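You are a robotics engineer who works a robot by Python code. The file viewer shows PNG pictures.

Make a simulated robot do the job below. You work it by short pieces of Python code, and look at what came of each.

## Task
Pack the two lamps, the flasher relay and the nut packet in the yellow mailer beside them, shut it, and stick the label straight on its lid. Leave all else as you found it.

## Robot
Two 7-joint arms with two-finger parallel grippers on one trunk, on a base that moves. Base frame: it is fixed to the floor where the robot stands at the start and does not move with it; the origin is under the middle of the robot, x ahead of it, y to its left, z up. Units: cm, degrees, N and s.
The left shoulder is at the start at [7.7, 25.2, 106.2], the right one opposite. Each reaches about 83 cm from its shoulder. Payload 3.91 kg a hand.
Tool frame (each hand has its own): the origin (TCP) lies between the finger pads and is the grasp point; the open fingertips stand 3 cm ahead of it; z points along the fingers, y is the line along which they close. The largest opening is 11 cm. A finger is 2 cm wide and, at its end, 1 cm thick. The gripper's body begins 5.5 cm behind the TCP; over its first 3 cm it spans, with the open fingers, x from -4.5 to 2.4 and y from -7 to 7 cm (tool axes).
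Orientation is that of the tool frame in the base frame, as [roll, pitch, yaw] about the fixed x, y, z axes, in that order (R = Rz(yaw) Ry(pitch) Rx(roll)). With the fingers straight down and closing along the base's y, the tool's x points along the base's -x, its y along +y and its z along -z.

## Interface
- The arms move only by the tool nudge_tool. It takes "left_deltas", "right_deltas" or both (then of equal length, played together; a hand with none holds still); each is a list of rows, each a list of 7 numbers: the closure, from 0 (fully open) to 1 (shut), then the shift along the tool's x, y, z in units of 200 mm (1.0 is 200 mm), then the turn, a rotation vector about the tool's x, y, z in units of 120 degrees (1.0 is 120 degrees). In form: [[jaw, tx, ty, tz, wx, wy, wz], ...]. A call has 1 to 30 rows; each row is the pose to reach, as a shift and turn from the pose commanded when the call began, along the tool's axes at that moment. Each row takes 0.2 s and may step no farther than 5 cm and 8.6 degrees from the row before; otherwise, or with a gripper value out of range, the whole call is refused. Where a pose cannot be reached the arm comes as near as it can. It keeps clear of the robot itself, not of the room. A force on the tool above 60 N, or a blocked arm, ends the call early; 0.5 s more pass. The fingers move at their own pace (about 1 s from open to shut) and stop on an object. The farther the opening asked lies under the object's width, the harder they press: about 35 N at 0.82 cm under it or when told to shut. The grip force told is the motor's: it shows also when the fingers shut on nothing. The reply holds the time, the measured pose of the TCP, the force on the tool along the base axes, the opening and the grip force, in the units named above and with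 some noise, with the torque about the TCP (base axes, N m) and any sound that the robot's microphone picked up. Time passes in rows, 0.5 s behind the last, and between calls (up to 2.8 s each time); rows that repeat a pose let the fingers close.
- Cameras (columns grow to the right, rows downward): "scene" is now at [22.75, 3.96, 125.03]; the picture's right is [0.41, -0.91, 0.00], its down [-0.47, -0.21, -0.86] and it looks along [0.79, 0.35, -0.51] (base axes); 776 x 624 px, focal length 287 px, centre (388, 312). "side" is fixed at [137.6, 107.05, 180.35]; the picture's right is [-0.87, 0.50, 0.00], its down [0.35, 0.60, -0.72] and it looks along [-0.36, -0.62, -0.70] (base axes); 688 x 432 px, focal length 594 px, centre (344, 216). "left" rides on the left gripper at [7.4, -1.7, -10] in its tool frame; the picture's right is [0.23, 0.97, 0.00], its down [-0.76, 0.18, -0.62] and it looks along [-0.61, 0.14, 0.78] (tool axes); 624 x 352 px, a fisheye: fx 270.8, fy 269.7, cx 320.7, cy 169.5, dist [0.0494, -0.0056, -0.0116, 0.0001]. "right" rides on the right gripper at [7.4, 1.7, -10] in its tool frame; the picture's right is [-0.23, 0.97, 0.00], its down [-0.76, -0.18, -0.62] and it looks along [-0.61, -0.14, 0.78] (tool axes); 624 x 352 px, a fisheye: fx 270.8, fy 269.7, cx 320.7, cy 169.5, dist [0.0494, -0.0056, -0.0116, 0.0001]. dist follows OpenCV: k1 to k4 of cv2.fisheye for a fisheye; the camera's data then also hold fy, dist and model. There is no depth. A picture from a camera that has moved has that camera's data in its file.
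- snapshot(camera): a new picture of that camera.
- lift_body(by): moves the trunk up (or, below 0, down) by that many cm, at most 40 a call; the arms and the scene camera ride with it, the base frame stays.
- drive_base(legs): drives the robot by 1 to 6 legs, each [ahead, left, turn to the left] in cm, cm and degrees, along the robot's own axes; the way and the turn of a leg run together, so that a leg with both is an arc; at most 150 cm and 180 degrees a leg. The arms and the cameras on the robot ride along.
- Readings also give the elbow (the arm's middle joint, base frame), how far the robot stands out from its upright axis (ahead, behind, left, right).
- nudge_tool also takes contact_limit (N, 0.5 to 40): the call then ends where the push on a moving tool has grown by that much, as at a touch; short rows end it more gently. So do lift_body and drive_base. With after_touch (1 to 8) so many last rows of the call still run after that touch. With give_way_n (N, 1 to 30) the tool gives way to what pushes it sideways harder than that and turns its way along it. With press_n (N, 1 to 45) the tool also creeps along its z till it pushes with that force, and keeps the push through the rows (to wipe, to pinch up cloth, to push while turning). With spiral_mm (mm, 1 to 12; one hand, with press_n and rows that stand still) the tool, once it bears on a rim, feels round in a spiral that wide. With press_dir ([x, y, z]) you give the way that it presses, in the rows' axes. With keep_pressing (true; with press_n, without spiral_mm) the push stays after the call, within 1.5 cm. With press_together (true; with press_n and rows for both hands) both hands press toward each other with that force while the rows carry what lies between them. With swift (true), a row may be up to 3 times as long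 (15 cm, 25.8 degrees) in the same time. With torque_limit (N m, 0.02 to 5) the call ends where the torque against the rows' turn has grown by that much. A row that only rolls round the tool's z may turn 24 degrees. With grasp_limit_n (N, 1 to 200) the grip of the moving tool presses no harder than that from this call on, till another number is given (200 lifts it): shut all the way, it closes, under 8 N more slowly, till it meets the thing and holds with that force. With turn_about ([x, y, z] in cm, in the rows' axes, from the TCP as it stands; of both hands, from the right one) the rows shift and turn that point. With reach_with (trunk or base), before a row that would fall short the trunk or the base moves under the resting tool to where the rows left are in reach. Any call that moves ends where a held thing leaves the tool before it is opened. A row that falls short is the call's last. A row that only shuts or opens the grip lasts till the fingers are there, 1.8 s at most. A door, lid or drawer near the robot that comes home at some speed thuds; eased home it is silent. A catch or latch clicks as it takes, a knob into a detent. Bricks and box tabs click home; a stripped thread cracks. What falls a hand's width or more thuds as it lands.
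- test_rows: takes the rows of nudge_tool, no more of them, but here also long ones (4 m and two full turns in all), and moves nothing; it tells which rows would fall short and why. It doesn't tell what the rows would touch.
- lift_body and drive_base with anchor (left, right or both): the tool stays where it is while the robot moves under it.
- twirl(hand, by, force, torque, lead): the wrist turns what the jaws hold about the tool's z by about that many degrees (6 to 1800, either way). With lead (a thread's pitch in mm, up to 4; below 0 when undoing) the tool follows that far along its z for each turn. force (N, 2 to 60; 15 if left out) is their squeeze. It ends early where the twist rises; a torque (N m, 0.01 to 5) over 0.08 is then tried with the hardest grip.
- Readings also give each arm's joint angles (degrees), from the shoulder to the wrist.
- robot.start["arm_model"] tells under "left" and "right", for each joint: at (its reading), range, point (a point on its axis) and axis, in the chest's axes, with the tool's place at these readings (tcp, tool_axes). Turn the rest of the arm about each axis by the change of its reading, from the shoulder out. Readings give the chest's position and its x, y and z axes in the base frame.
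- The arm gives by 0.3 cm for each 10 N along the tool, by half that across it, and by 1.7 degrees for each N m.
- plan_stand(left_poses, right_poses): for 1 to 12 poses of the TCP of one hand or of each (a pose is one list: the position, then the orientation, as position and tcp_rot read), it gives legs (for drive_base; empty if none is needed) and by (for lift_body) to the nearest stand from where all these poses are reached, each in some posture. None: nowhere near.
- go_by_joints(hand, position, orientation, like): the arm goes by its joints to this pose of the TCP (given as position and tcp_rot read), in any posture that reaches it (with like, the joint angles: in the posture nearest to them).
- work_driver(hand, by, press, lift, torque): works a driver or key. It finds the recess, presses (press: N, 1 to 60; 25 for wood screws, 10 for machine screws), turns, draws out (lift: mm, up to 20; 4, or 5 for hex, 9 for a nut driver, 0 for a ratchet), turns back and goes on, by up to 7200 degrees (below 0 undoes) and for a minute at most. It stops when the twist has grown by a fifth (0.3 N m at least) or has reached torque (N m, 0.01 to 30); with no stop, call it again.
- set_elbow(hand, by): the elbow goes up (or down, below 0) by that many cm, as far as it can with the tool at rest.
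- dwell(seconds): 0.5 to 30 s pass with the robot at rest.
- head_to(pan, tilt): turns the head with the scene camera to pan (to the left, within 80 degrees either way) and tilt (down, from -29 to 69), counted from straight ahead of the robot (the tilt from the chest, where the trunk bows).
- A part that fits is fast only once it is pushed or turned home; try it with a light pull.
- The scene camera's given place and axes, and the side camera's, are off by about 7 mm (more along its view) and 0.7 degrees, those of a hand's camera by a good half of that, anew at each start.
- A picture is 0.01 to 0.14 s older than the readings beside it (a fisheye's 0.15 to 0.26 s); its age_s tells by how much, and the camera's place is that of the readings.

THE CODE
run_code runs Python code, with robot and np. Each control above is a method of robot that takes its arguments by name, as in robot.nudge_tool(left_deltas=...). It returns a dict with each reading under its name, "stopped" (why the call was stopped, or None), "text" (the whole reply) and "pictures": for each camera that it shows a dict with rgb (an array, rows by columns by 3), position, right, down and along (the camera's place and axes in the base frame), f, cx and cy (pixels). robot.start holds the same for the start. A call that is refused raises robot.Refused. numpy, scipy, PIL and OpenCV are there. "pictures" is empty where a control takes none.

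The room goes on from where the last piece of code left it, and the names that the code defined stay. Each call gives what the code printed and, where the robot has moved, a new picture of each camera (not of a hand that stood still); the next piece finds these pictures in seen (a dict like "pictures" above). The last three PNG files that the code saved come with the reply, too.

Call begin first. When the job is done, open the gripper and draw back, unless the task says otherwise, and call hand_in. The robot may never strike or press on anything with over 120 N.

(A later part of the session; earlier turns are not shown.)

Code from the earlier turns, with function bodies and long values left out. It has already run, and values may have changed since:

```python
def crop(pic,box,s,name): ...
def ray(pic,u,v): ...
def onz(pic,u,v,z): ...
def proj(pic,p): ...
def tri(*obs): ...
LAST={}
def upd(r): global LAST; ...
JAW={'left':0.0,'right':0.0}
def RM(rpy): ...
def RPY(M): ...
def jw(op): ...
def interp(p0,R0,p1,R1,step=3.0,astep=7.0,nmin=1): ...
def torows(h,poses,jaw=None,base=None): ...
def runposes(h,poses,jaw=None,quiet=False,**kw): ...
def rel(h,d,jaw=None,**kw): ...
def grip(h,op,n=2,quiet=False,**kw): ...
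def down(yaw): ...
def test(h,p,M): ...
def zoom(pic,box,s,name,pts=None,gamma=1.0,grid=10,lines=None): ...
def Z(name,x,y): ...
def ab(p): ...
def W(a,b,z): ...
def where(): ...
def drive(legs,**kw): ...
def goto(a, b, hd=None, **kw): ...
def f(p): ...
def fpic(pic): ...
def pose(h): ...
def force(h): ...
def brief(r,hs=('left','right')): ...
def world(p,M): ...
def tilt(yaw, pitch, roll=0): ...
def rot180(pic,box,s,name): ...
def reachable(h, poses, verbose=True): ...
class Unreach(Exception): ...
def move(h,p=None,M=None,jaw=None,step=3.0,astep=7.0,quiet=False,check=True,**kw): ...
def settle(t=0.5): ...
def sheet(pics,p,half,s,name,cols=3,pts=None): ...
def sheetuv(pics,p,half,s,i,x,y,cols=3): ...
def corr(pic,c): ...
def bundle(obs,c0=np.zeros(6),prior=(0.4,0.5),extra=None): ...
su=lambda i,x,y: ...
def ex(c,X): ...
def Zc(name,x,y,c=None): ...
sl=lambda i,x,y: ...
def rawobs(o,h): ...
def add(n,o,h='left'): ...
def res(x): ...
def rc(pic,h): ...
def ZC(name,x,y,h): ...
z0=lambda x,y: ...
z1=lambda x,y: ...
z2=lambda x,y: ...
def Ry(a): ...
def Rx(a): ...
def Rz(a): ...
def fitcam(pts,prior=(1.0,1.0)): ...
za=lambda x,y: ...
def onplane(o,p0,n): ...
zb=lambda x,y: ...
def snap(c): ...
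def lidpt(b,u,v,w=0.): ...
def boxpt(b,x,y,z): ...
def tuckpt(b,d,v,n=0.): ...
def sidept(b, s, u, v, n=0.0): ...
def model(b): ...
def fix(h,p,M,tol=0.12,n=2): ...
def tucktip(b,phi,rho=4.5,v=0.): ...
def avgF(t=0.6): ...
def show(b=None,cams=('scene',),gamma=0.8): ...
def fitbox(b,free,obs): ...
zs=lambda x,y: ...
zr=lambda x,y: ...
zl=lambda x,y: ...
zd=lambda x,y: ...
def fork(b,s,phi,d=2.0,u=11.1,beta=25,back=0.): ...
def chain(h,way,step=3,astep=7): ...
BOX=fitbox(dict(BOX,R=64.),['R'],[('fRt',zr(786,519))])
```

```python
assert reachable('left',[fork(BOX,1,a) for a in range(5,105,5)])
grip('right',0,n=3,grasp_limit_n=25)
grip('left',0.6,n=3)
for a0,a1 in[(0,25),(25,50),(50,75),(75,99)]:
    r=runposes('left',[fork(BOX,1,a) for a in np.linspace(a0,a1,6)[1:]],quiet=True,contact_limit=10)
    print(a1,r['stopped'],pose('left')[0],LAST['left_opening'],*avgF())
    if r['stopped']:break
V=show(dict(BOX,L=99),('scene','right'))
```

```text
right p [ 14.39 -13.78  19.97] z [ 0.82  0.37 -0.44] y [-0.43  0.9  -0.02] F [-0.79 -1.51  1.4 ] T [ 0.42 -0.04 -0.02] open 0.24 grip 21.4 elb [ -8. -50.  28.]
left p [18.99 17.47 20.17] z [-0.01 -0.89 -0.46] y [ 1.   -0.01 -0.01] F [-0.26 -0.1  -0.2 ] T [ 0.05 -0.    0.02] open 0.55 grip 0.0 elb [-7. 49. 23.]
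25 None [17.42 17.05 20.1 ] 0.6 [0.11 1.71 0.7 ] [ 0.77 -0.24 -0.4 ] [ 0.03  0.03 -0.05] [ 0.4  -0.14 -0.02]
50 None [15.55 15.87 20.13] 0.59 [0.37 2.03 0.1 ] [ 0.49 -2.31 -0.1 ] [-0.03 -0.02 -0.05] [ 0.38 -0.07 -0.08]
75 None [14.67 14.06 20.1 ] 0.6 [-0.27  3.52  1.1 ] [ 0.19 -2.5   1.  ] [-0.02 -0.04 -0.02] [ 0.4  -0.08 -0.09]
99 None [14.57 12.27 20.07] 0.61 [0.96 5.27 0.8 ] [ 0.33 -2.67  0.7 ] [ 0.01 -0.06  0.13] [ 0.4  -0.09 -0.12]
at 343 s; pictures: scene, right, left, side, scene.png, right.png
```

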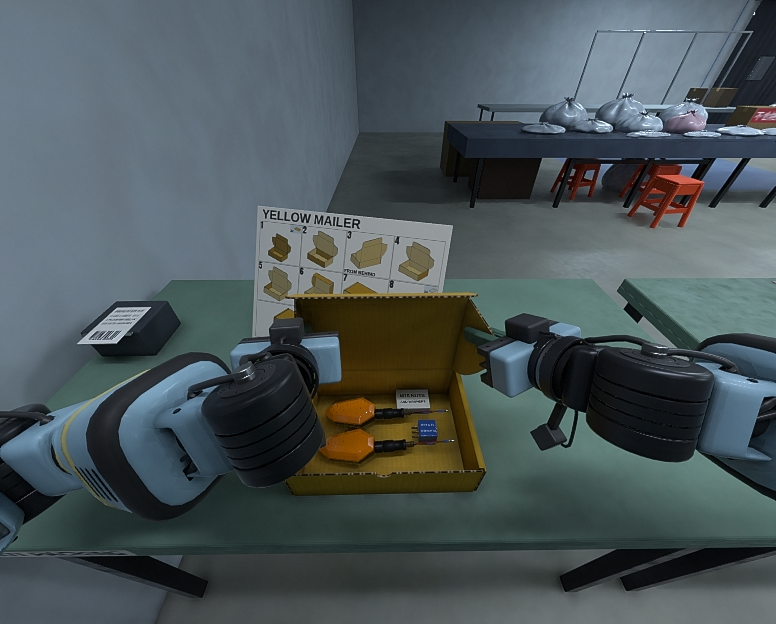

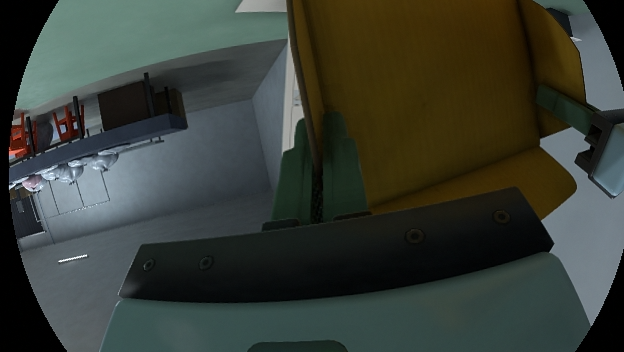

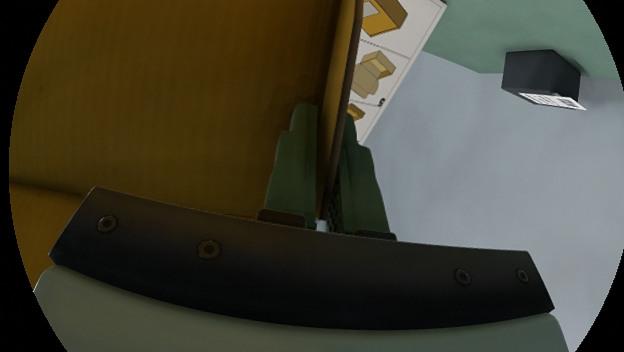

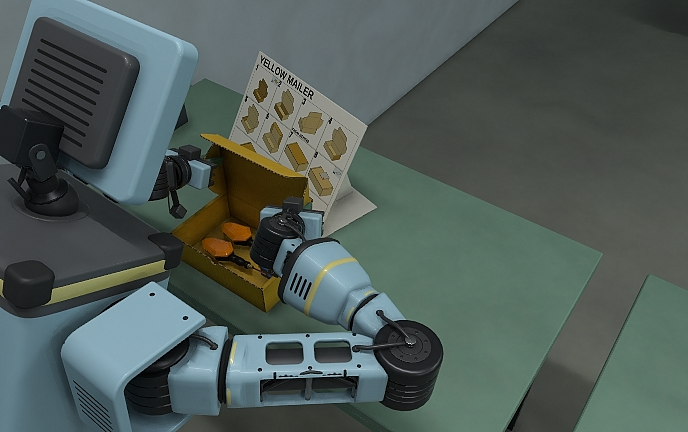

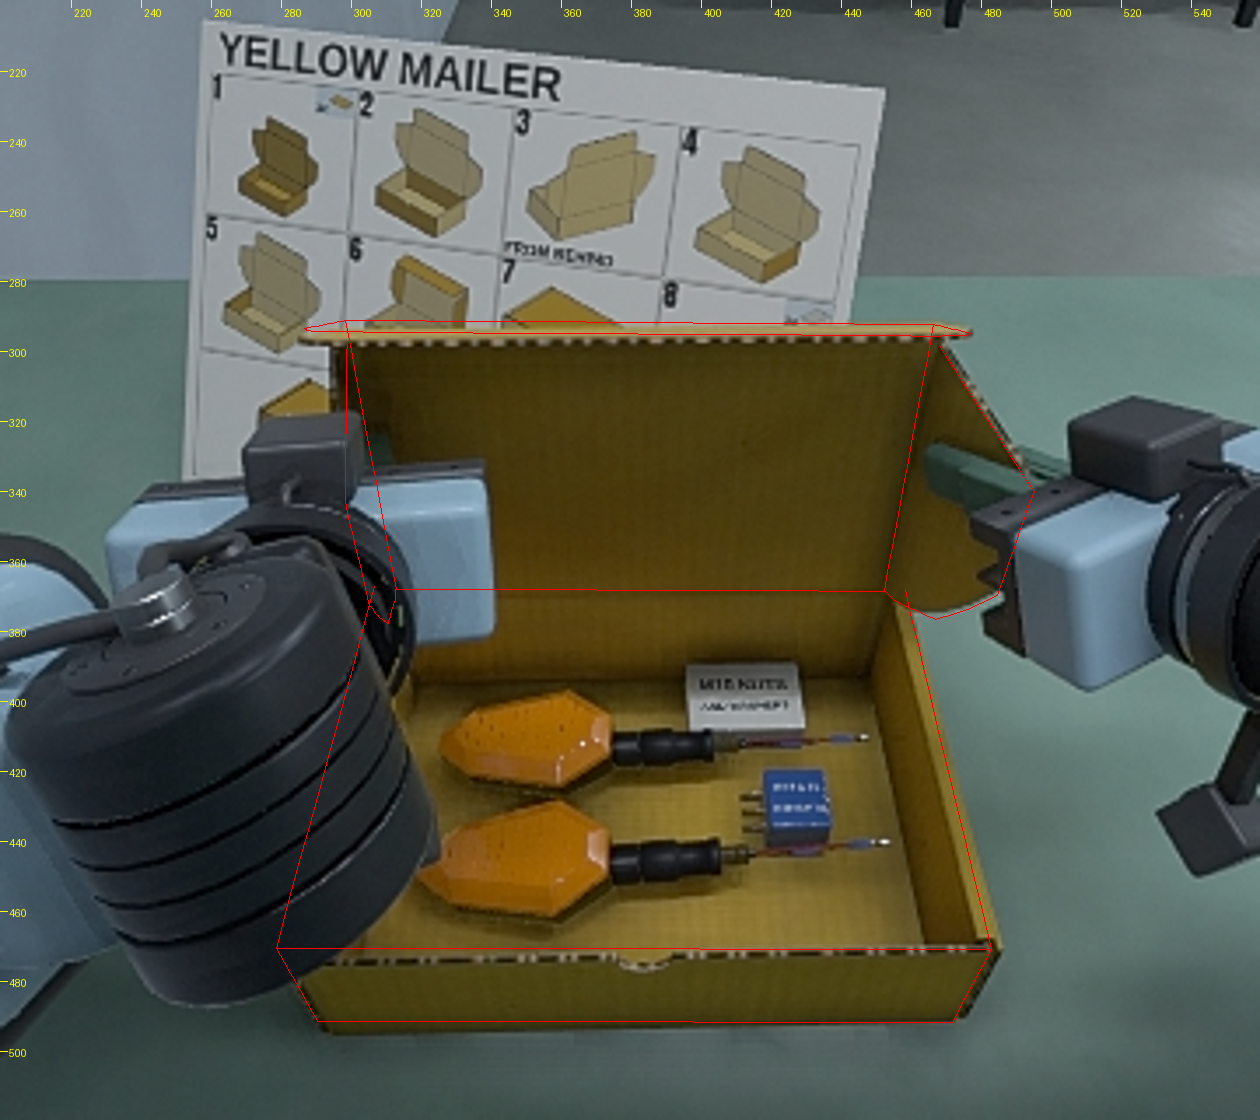

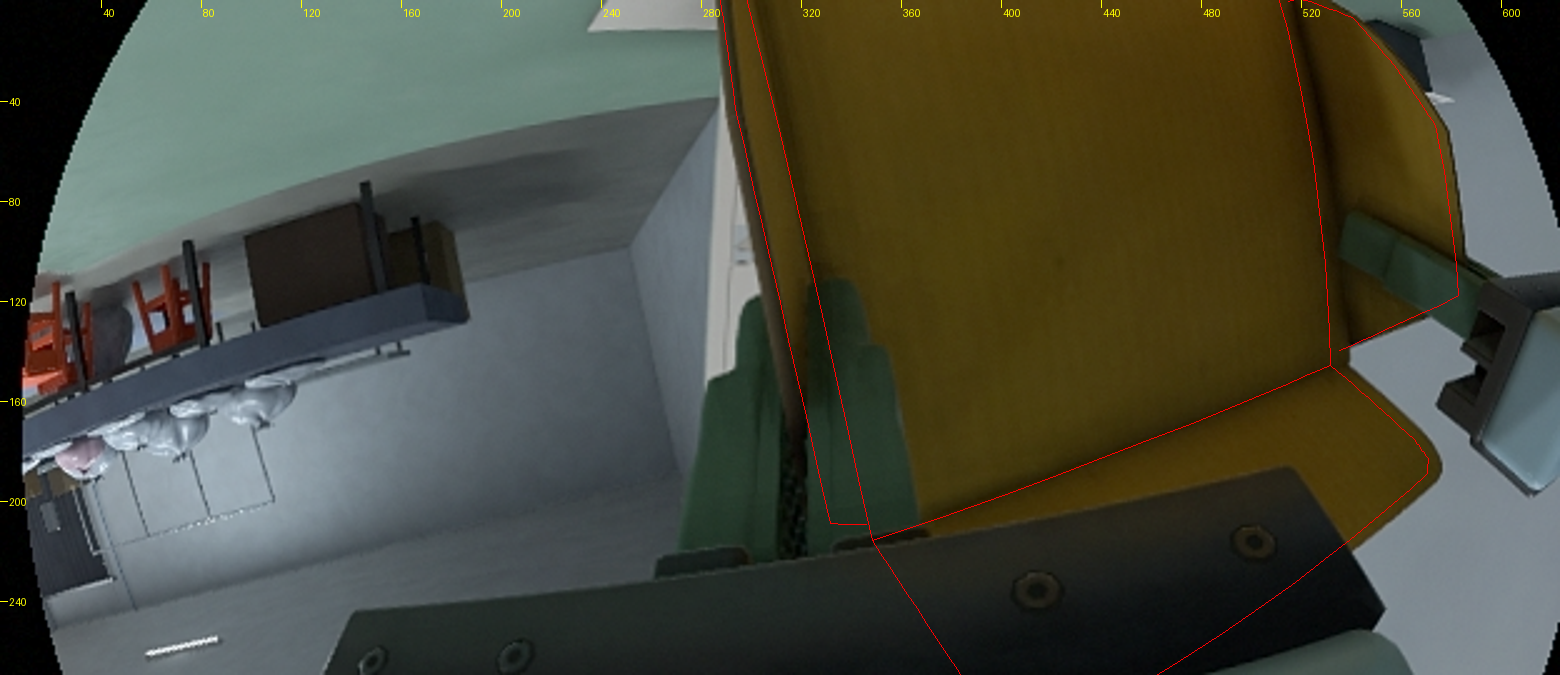

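```python
r=runposes('left',[fork(BOX,1,a) for a in np.linspace(99,65,7)[1:]],quiet=True,contact_limit=10)
grip('left',3.0,n=3,quiet=True);grip('right',3.0,n=3,quiet=True)
move('left',*fork(BOX,1,65,back=9),step=1.5)
move('right',*fork(BOX,-1,64,back=9),step=1.5)
move('left',[8,27,24],tilt(-70,45));move('right',[8,-26,24],tilt(70,45));settle()
V=show(dict(BOX,L=64),('scene','right','left'))
```

```text
UNREACHABLE left hand would fall short: row 4, 5, 6, 7 (row 4: joint 4 at its end (1 is at the shoulder); short by 1.5 cm and 0.0 degrees; the last pose is in reach with the trunk moved by 10.0 cm; with reach_with the robot looks for a place from which the rows are in reach)
Traceback (most recent call last):
  File "code60", line 4, in <module>
    move('left',*fork(BOX,1,65,back=9),step=1.5)
    ~~~~^^^^^^^^^^^^^^^^^^^^^^^^^^^^^^^^^^^^^^^^
  File "code25", line 14, in move
    if check and not reachable(h,ps): raise Unreach(h)
                                      ^^^^^^^^^^^^^^^^
Unreach: left
at 346 s; pictures: scene, right, left, side
```

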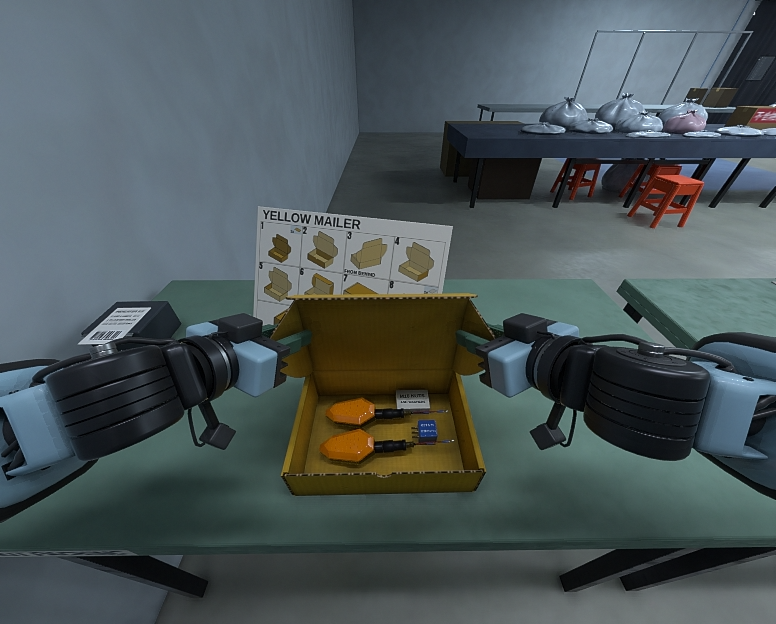

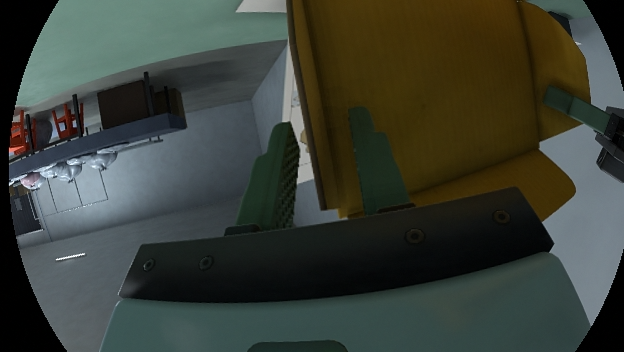

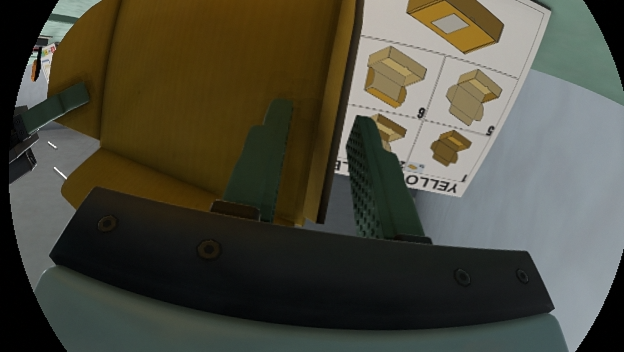

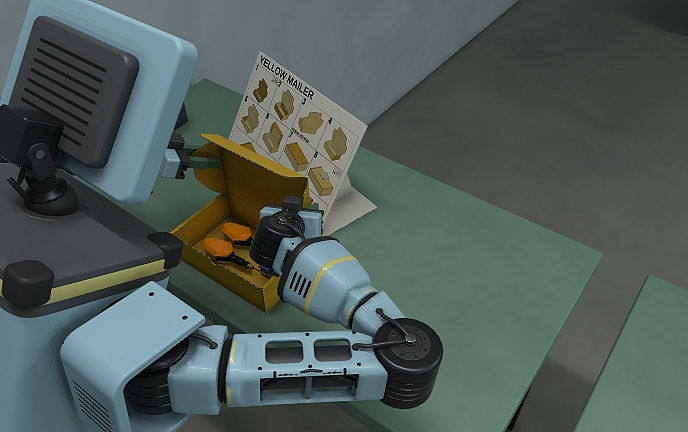

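```python
move('left',*fork(BOX,1,65,d=8.3,u=14.5,beta=50),step=1.5)
move('right',*fork(BOX,-1,64,d=8.3,u=14.5,beta=50),step=1.5)
move('left',[8,27,24],tilt(-70,40));move('right',[8,-26,24],tilt(70,40));settle()
V=show(dict(BOX,L=64),('scene','right','left'))
```

```text
left p [10.03 17.12 24.38] z [ 0.58 -0.26 -0.77] y [0.44 0.9  0.03] F [0.22 0.01 0.3 ] T [ 0.01 -0.   -0.03] open 2.97 grip 0.0 elb [-8. 51. 28.]
right p [  9.29 -15.95  24.34] z [ 0.59  0.25 -0.77] y [-0.42  0.91 -0.03] F [0.93 0.35 0.1 ] T [-0.   -0.01 -0.01] open 2.98 grip 0.1 elb [ -8. -51.  35.]
left p [ 7.96 26.94 24.03] z [ 0.22 -0.6  -0.77] y [ 0.94  0.34 -0.  ] F [-0.45 -0.02  0.2 ] T [-0.01 -0.    0.03] open 2.97 grip 0.1 elb [-19.  57.  29.]
right p [  7.98 -26.07  24.03] z [ 0.21  0.61 -0.77] y [-0.94  0.34  0.  ] F [ 0.05  1.08 -0.5 ] T [ 0.01  0.   -0.01] open 2.98 grip 0.1 elb [-19. -57.  32.]
at 354 s; pictures: scene, right, left, side, scene.png, right.png, left.png
```

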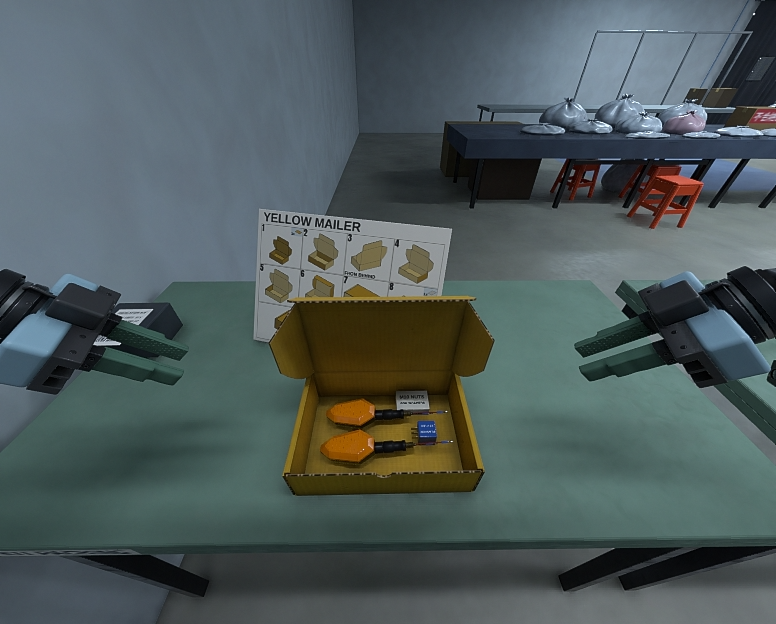

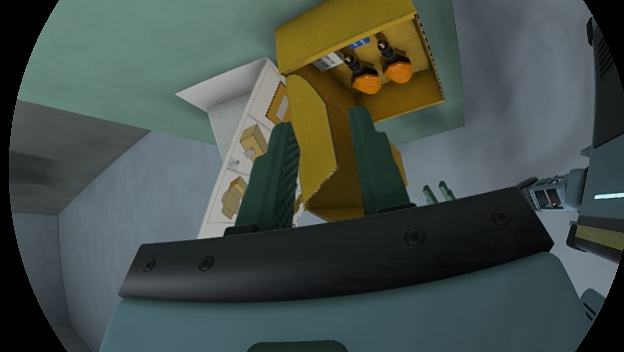

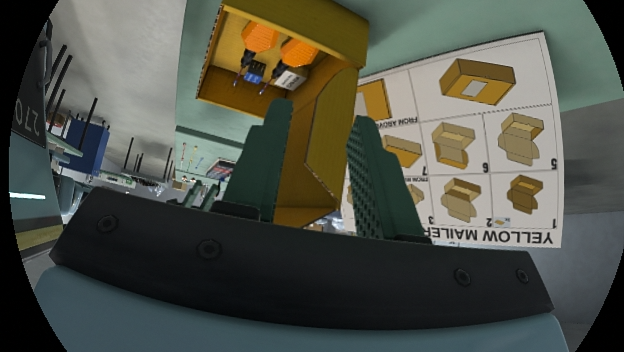

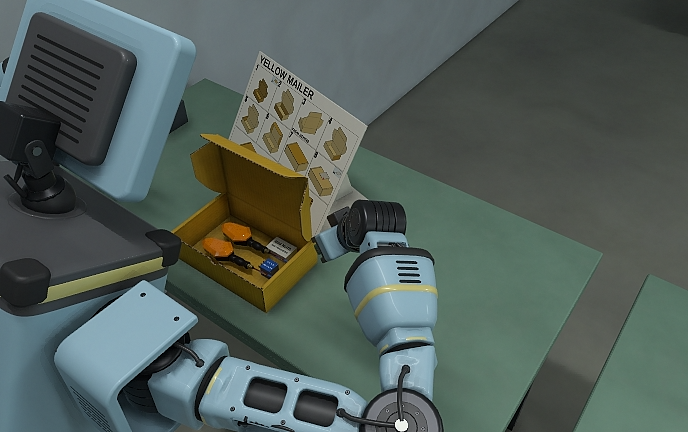

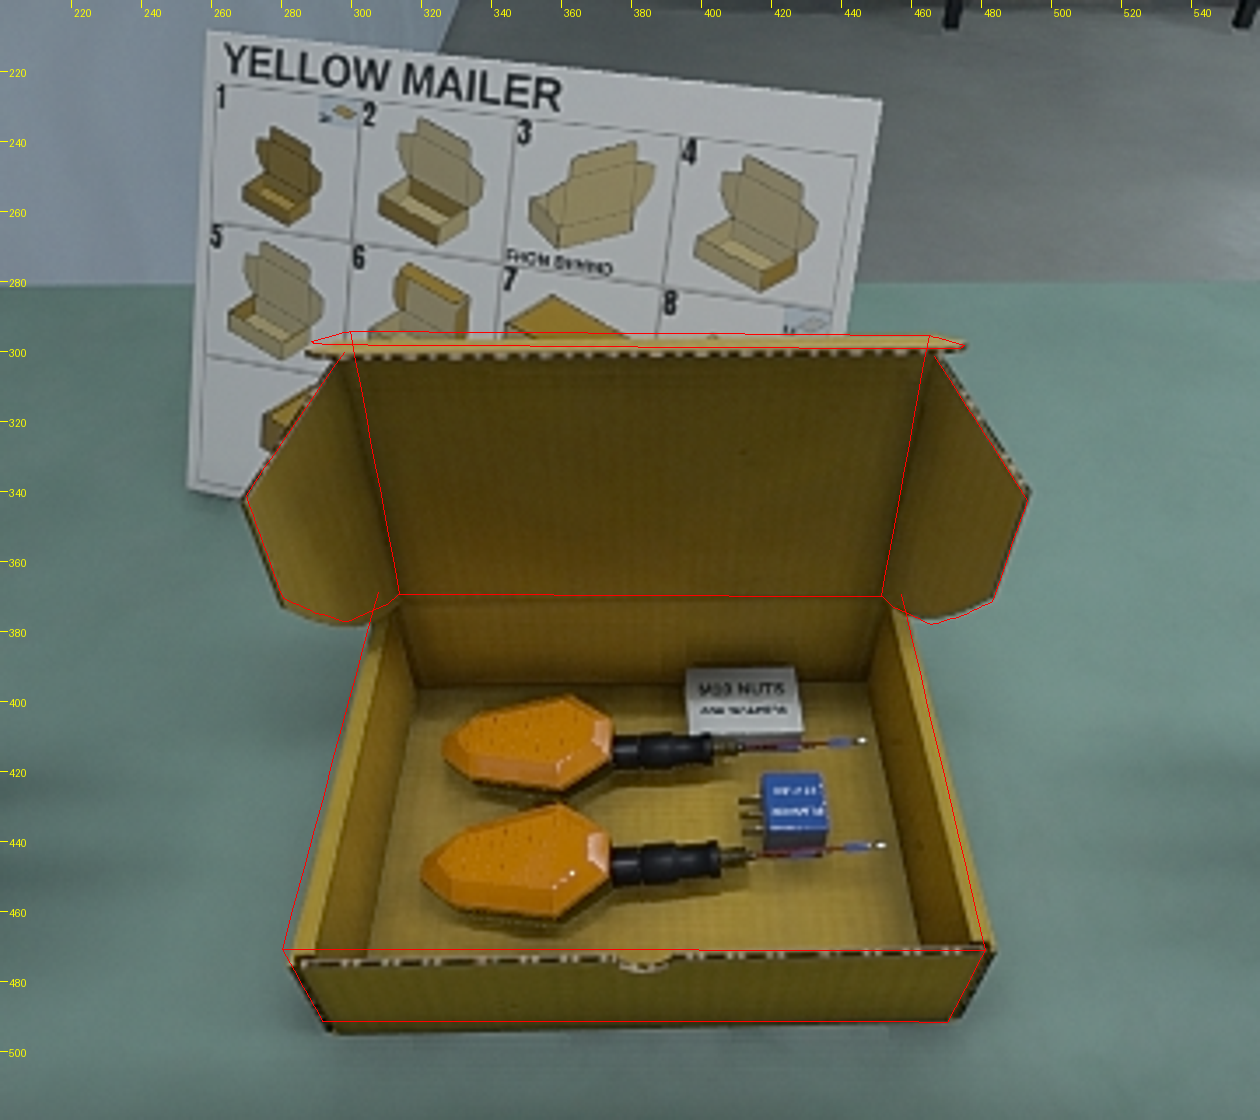

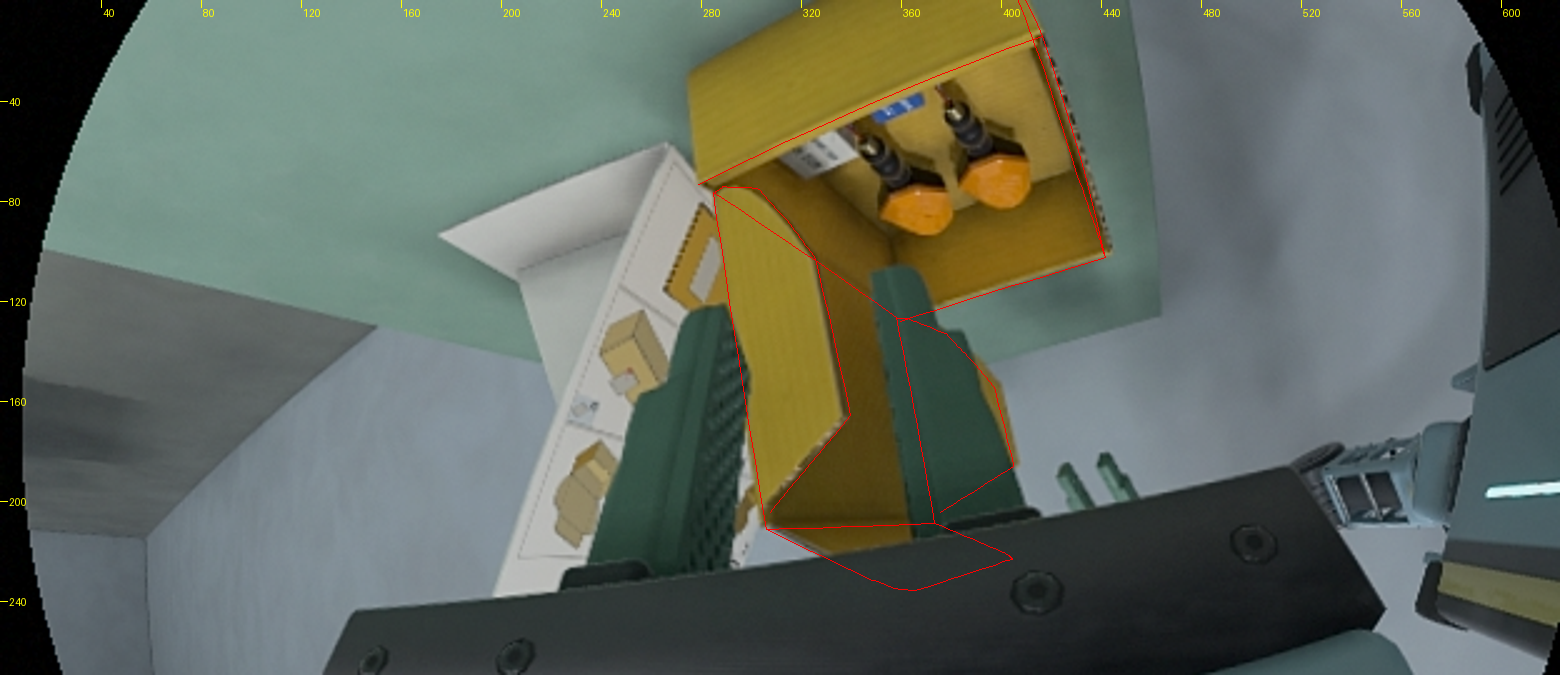

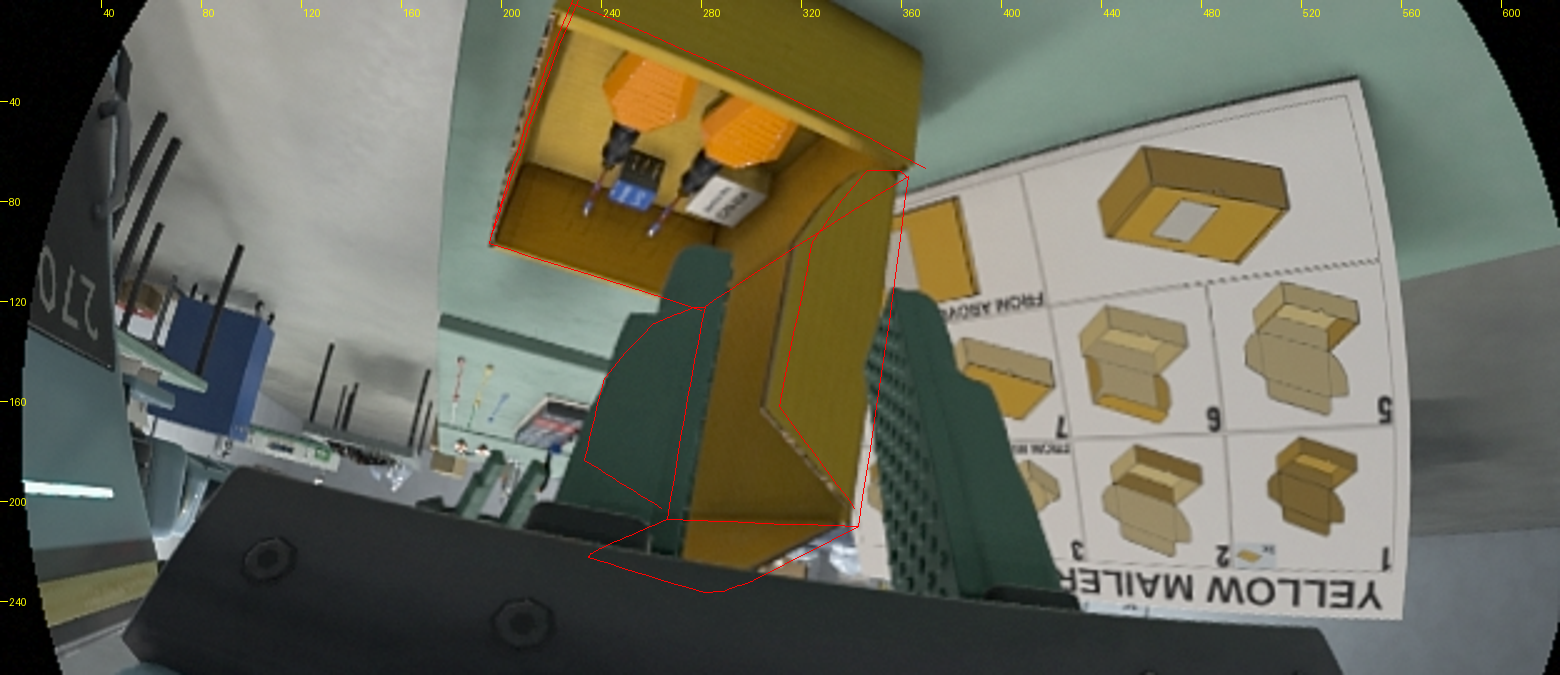

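```python
BOX=fitbox(dict(BOX,L=64.),['x','y','yaw','al','t','L','R'],[('FLt',zs(287,965)),('FRt',zs(997,951)),('FLb',zs(332,1035)),('FRb',zs(961,1018)),('fRt',zs(1031,492)),('fLt',zs(242,500)),('fLm',zs(283,608)),('fRm',zs(994,600)),('tuck',zs(640,355)),
 ('FRt',zr(1042,33)),('FLt',zr(1112,255)),('BRb',zr(687,72)),('fRt',zr(848,417)),('fRm',zr(818,259)),('fLt',zr(1019,464)),('FLt',zl(553,13)),('FRt',zl(490,247)),('BLb',zl(923,55)),('fLt',zl(762,408)),('fLm',zl(790,245))])
TIPC=[np.array([x,y,3.]) for x in(-1,1) for y in(-0.85,0.85)]
def sidepush(b,s,phi,al,M,u=13.0,d=4.3,gap=0.):
    bb=dict(b,L=phi,R=phi,al=al);vc=12.65-0.62*u/17.1
    c=sidept(bb,s,u,vc+d,0.15);n=sidept(bb,s,u,vc+d,1.15)-c
    # reference corner: upper edge, end nearest the lid
    k=max([q for q in TIPC if q[0]<0],key=lambda q:(M@q)[0])
    p=c-M@k
    pen=min(n@(p+M@q-c) for q in TIPC)
    return p+n*(gap-pen),M
def run2(PL,PR,quiet=True,jawL=None,jawR=None,**kw):
    for i in range(0,len(PL),30):
        a=torows('left',PL[i:i+30],jawL);b=torows('right',PR[i:i+30],jawR)
        r=upd(robot.nudge_tool(left_deltas=a,right_deltas=b,**kw));JAW['left']=a[-1][0];JAW['right']=b[-1][0]
        if r['stopped']:print('STOPPED',r['stopped']);break
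    if not quiet: brief(r)
    return r
ML=Rz(BOX['yaw'])@tilt(-90,60);MR=Rz(BOX['yaw'])@tilt(90,60)
seq=[(64,90,2.0),(64,90,0),(80,90,0),(96,90,0)]+[(96,a,0) for a in range(85,30,-5)]
for h,s,M in(('left',1,ML),('right',-1,MR)):
    ps=[sidepush(BOX,s,ph_,al,M,gap=g) for ph_,al,g in seq];print([p[0] for p in ps[:4]],ps[-1][0],reachable(h,chain(h,ps)))
```

```text
{'x': 18.67, 'y': 0.44, 'yaw': 0.31, 'al': 90.8, 't': 60.26, 'L': 64.72, 'R': 66.18} rms 1.01
[array([15.12, 20.19, 21.34]), array([14.26, 18.39, 21.28]), array([13.58, 16.88, 21.22]), array([13.45, 15.39, 21.17])] [ 4.77 15.35 12.18] True
[array([ 15.34, -19.34,  21.34]), array([ 14.45, -17.55,  21.28]), array([ 13.76, -16.05,  21.22]), array([ 13.61, -14.57,  21.17])] [  4.93 -14.62  12.18] True
at 354 s; pictures: scene, side
```

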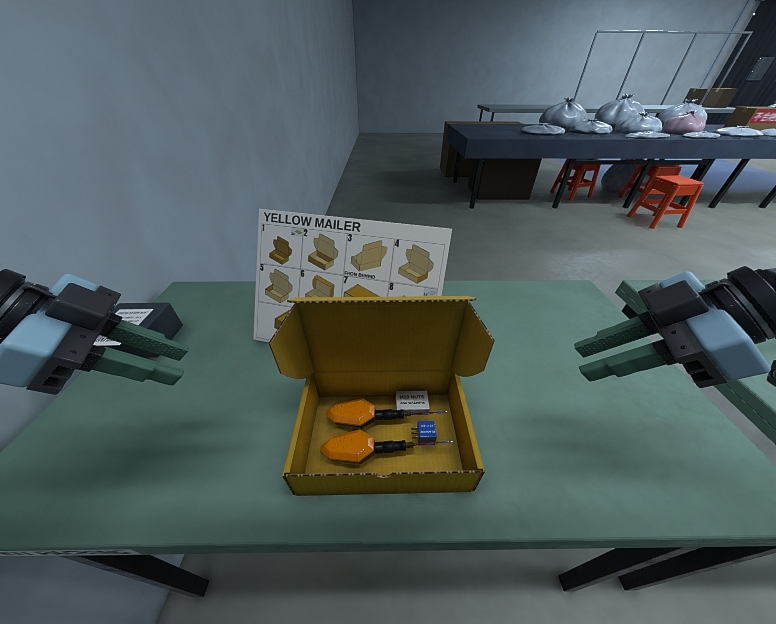

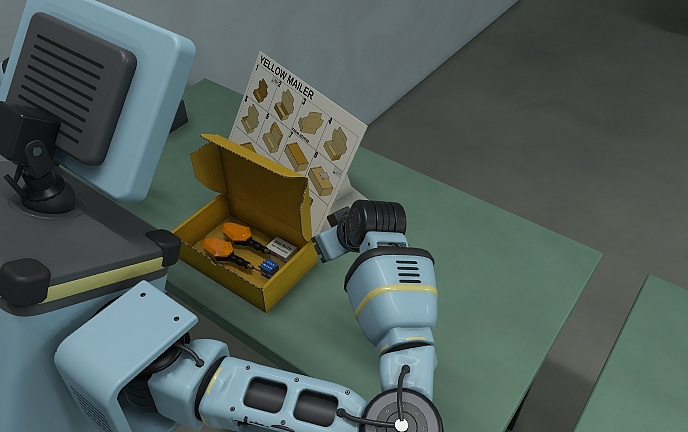

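```python
def both(phi,al,gap=0.,**kw): return sidepush(BOX,1,phi,al,ML,gap=gap,**kw),sidepush(BOX,-1,phi,al,MR,gap=gap,**kw)
def move2(a,b,step=2.5,astep=7,**kw):
    n=max(len(interp(*pose('left'),*a,step,astep)),len(interp(*pose('right'),*b,step,astep)))
    return run2(interp(*pose('left'),*a,99,999,n),interp(*pose('right'),*b,99,999,n),**kw)
JAW['left']=JAW['right']=1.0
move2(*both(64,90.5,4.0),grasp_limit_n=20)
move2(*both(64,90.5,0.8));move2(*both(64,90.5,0.8));print(*avgF())
ps=[both(a,90.5) for a in np.linspace(64,96,9)]
run2([p[0] for p in ps],[p[1] for p in ps],contact_limit=10);print(*avgF());brief(LAST)
V=show(dict(BOX,L=96,R=96),('scene','right','left'))
```

```text
[ 0.02  0.54 -0.7 ] [-0.71 -0.12  0.6 ] [-0.02 -0.02  0.  ] [0.   0.01 0.  ]
[0.83 2.81 0.  ] [ 0.16 -1.83 -0.2 ] [0.   0.01 0.04] [-0.01 -0.    0.01]
left p [13.57 15.53 21.2 ] z [ 0.   -0.87 -0.5 ] y [ 1.  0. -0.] F [0.83 2.81 0.  ] T [0.   0.01 0.04] open 0.0 grip 8.6 elb [-10.  51.  23.]
right p [ 13.73 -14.53  21.14] z [-0.    0.87 -0.5 ] y [-1. -0.  0.] F [ 0.16 -1.83 -0.2 ] T [-0.01 -0.    0.01] open 0.0 grip 27.0 elb [ -9. -51.  29.]
at 360 s; pictures: scene, right, left, side, scene.png, right.png, left.png
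```

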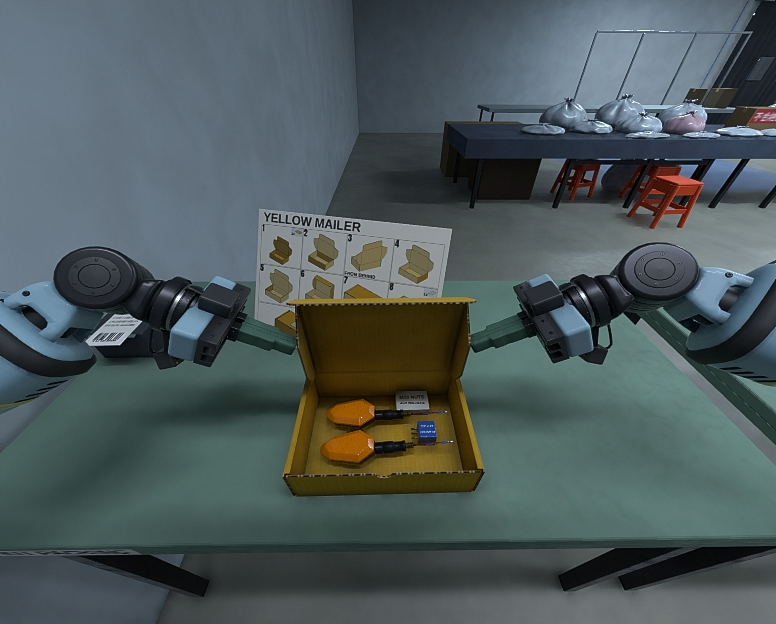

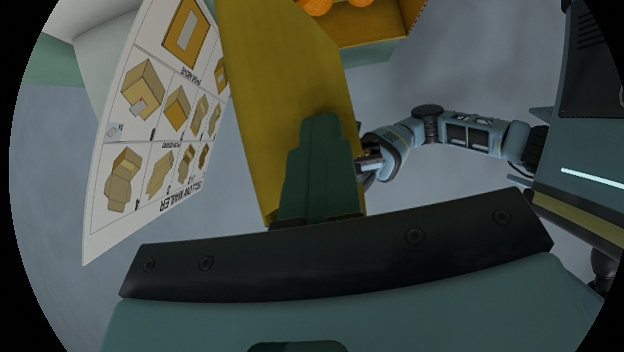

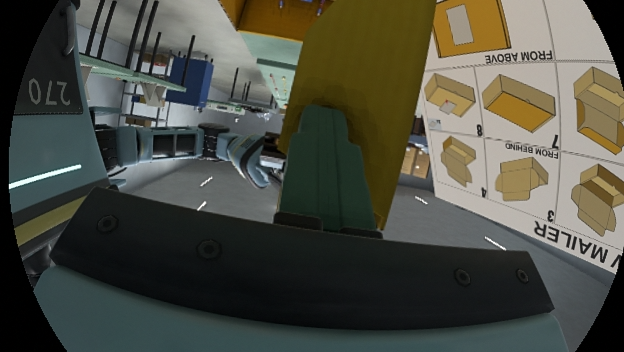

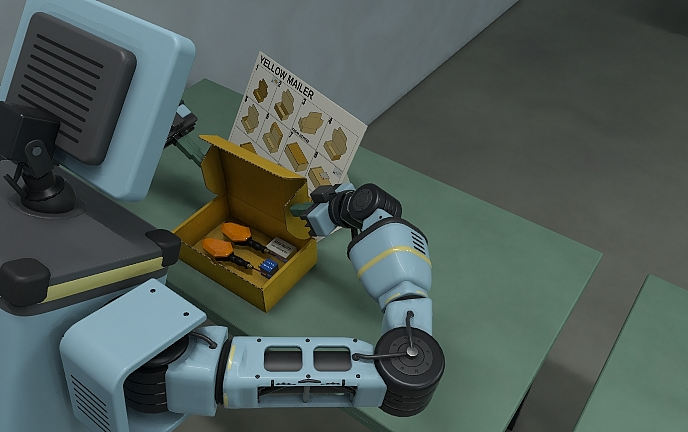

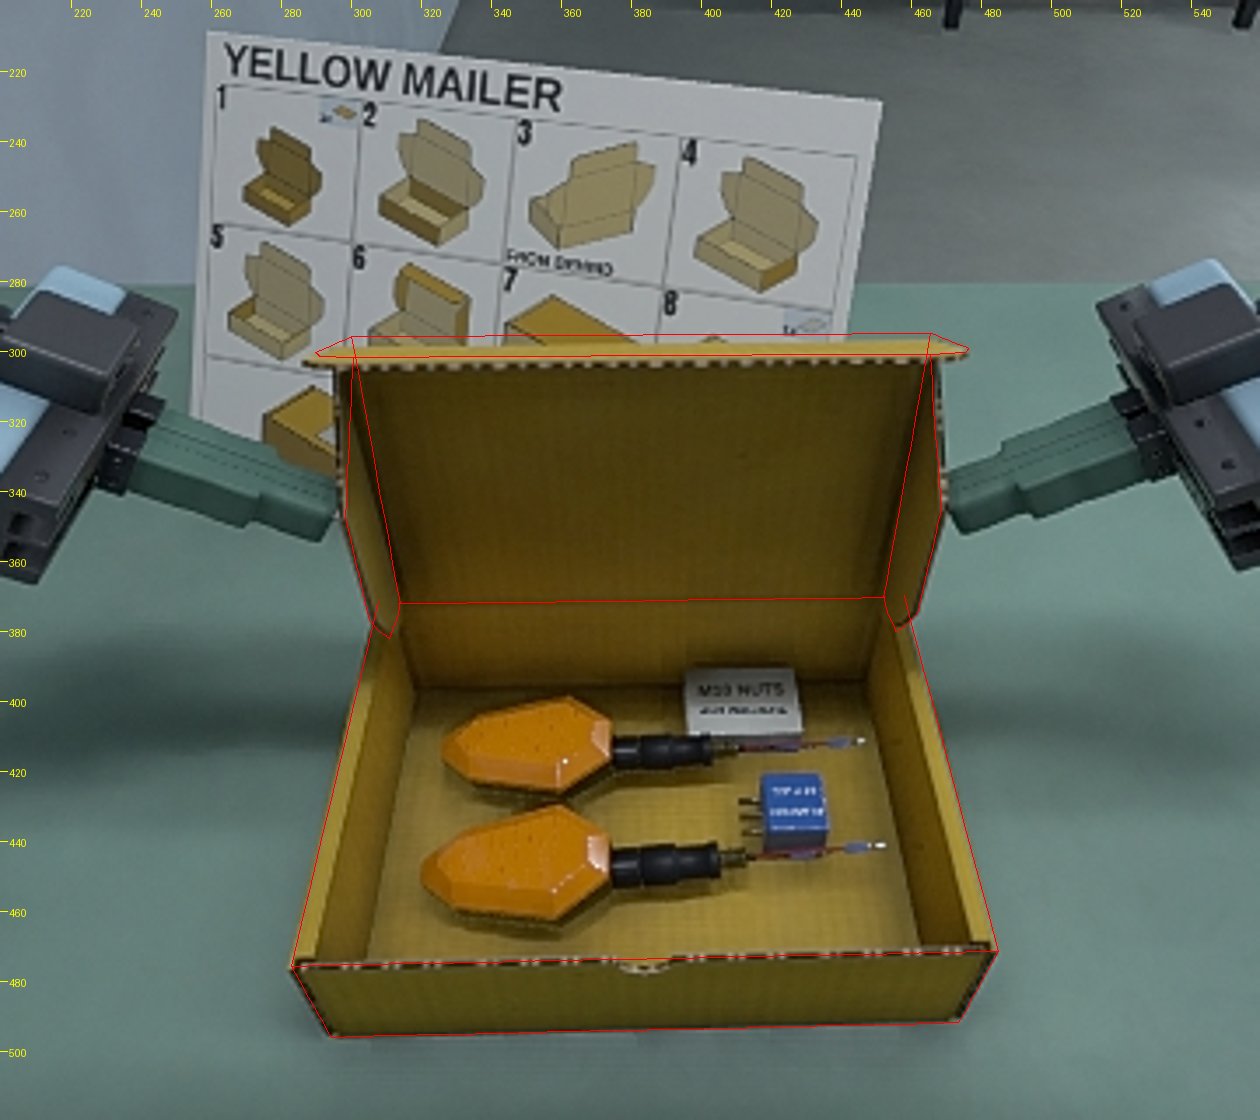

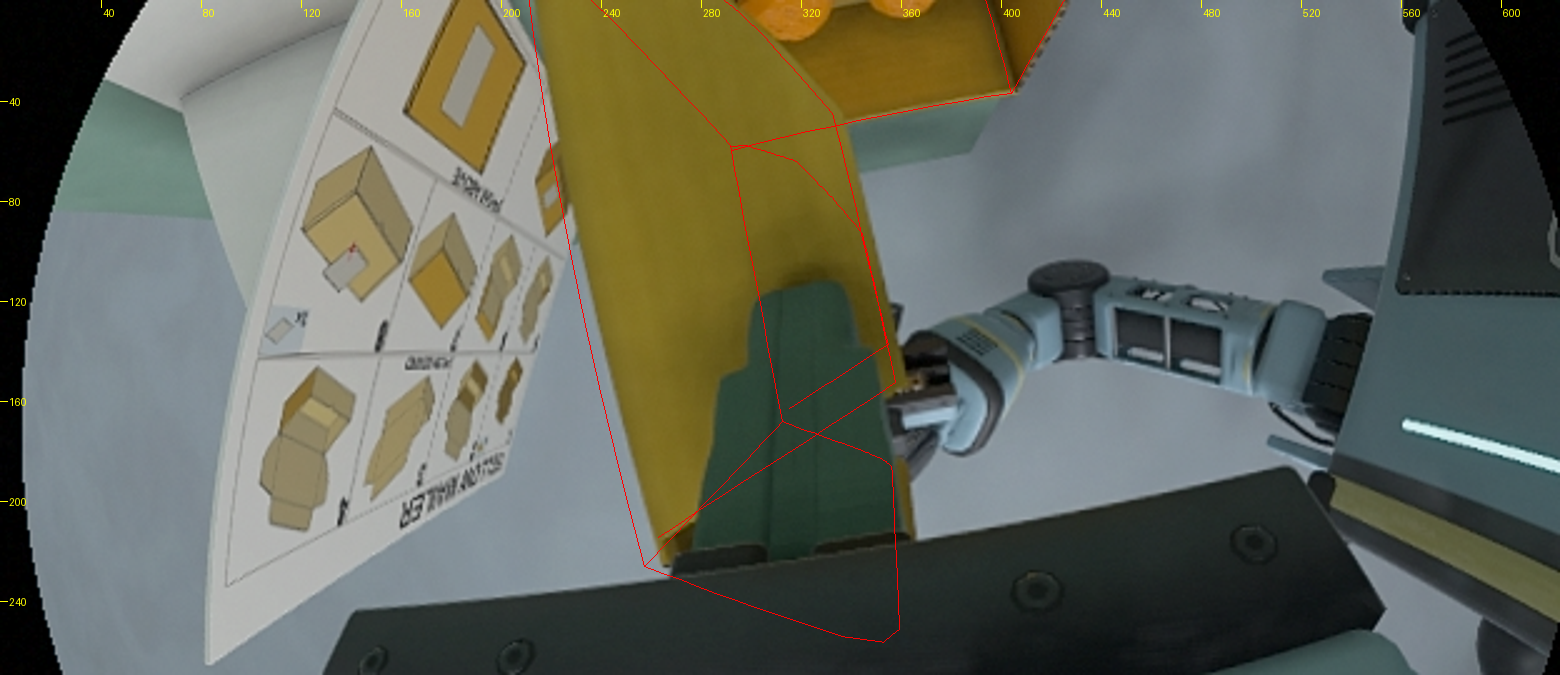

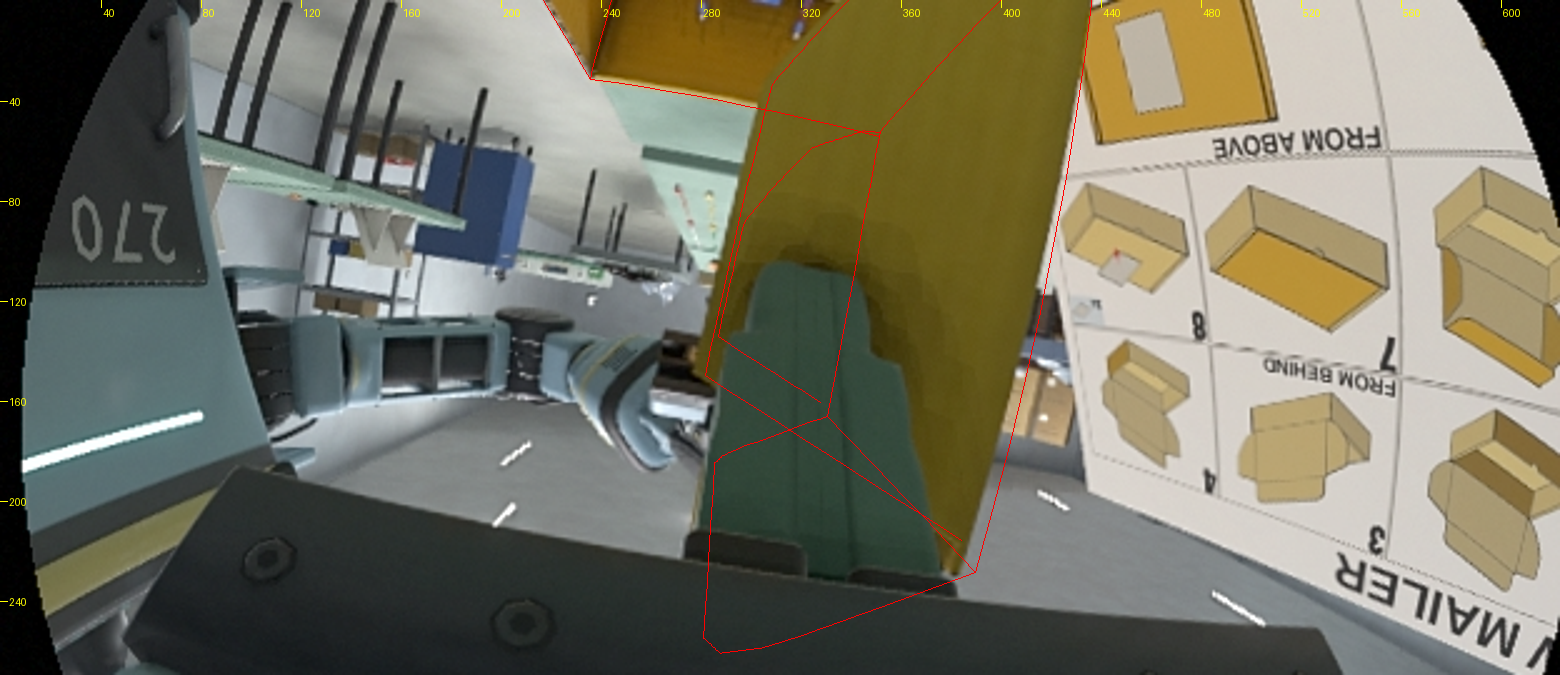

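```python
ps=[both(97,a) for a in np.linspace(90.5,71,9)[1:]]
run2([p[0] for p in ps],[p[1] for p in ps],contact_limit=8);print(*avgF());brief(LAST)
V=show(dict(BOX,L=97,R=97,al=70),('scene','side'))
```

```text
[0.13 1.26 0.3 ] [-0.14 -2.24  2.  ] [ 0.01 -0.    0.02] [ 0.02 -0.03  0.  ]
left p [ 9.49 15.27 19.08] z [ 0.   -0.87 -0.5 ] y [ 1.    0.01 -0.  ] F [0.13 1.26 0.3 ] T [ 0.01 -0.    0.02] open 0.0 grip 9.0 elb [-12.  52.  23.]
right p [  9.75 -14.62  19.14] z [ 0.    0.87 -0.5 ] y [-1. -0. -0.] F [-0.14 -2.24  2.  ] T [ 0.02 -0.03  0.  ] open 0.0 grip 27.1 elb [-12. -53.  28.]
at 363 s; pictures: scene, right, left, side, scene.png, side.png
```

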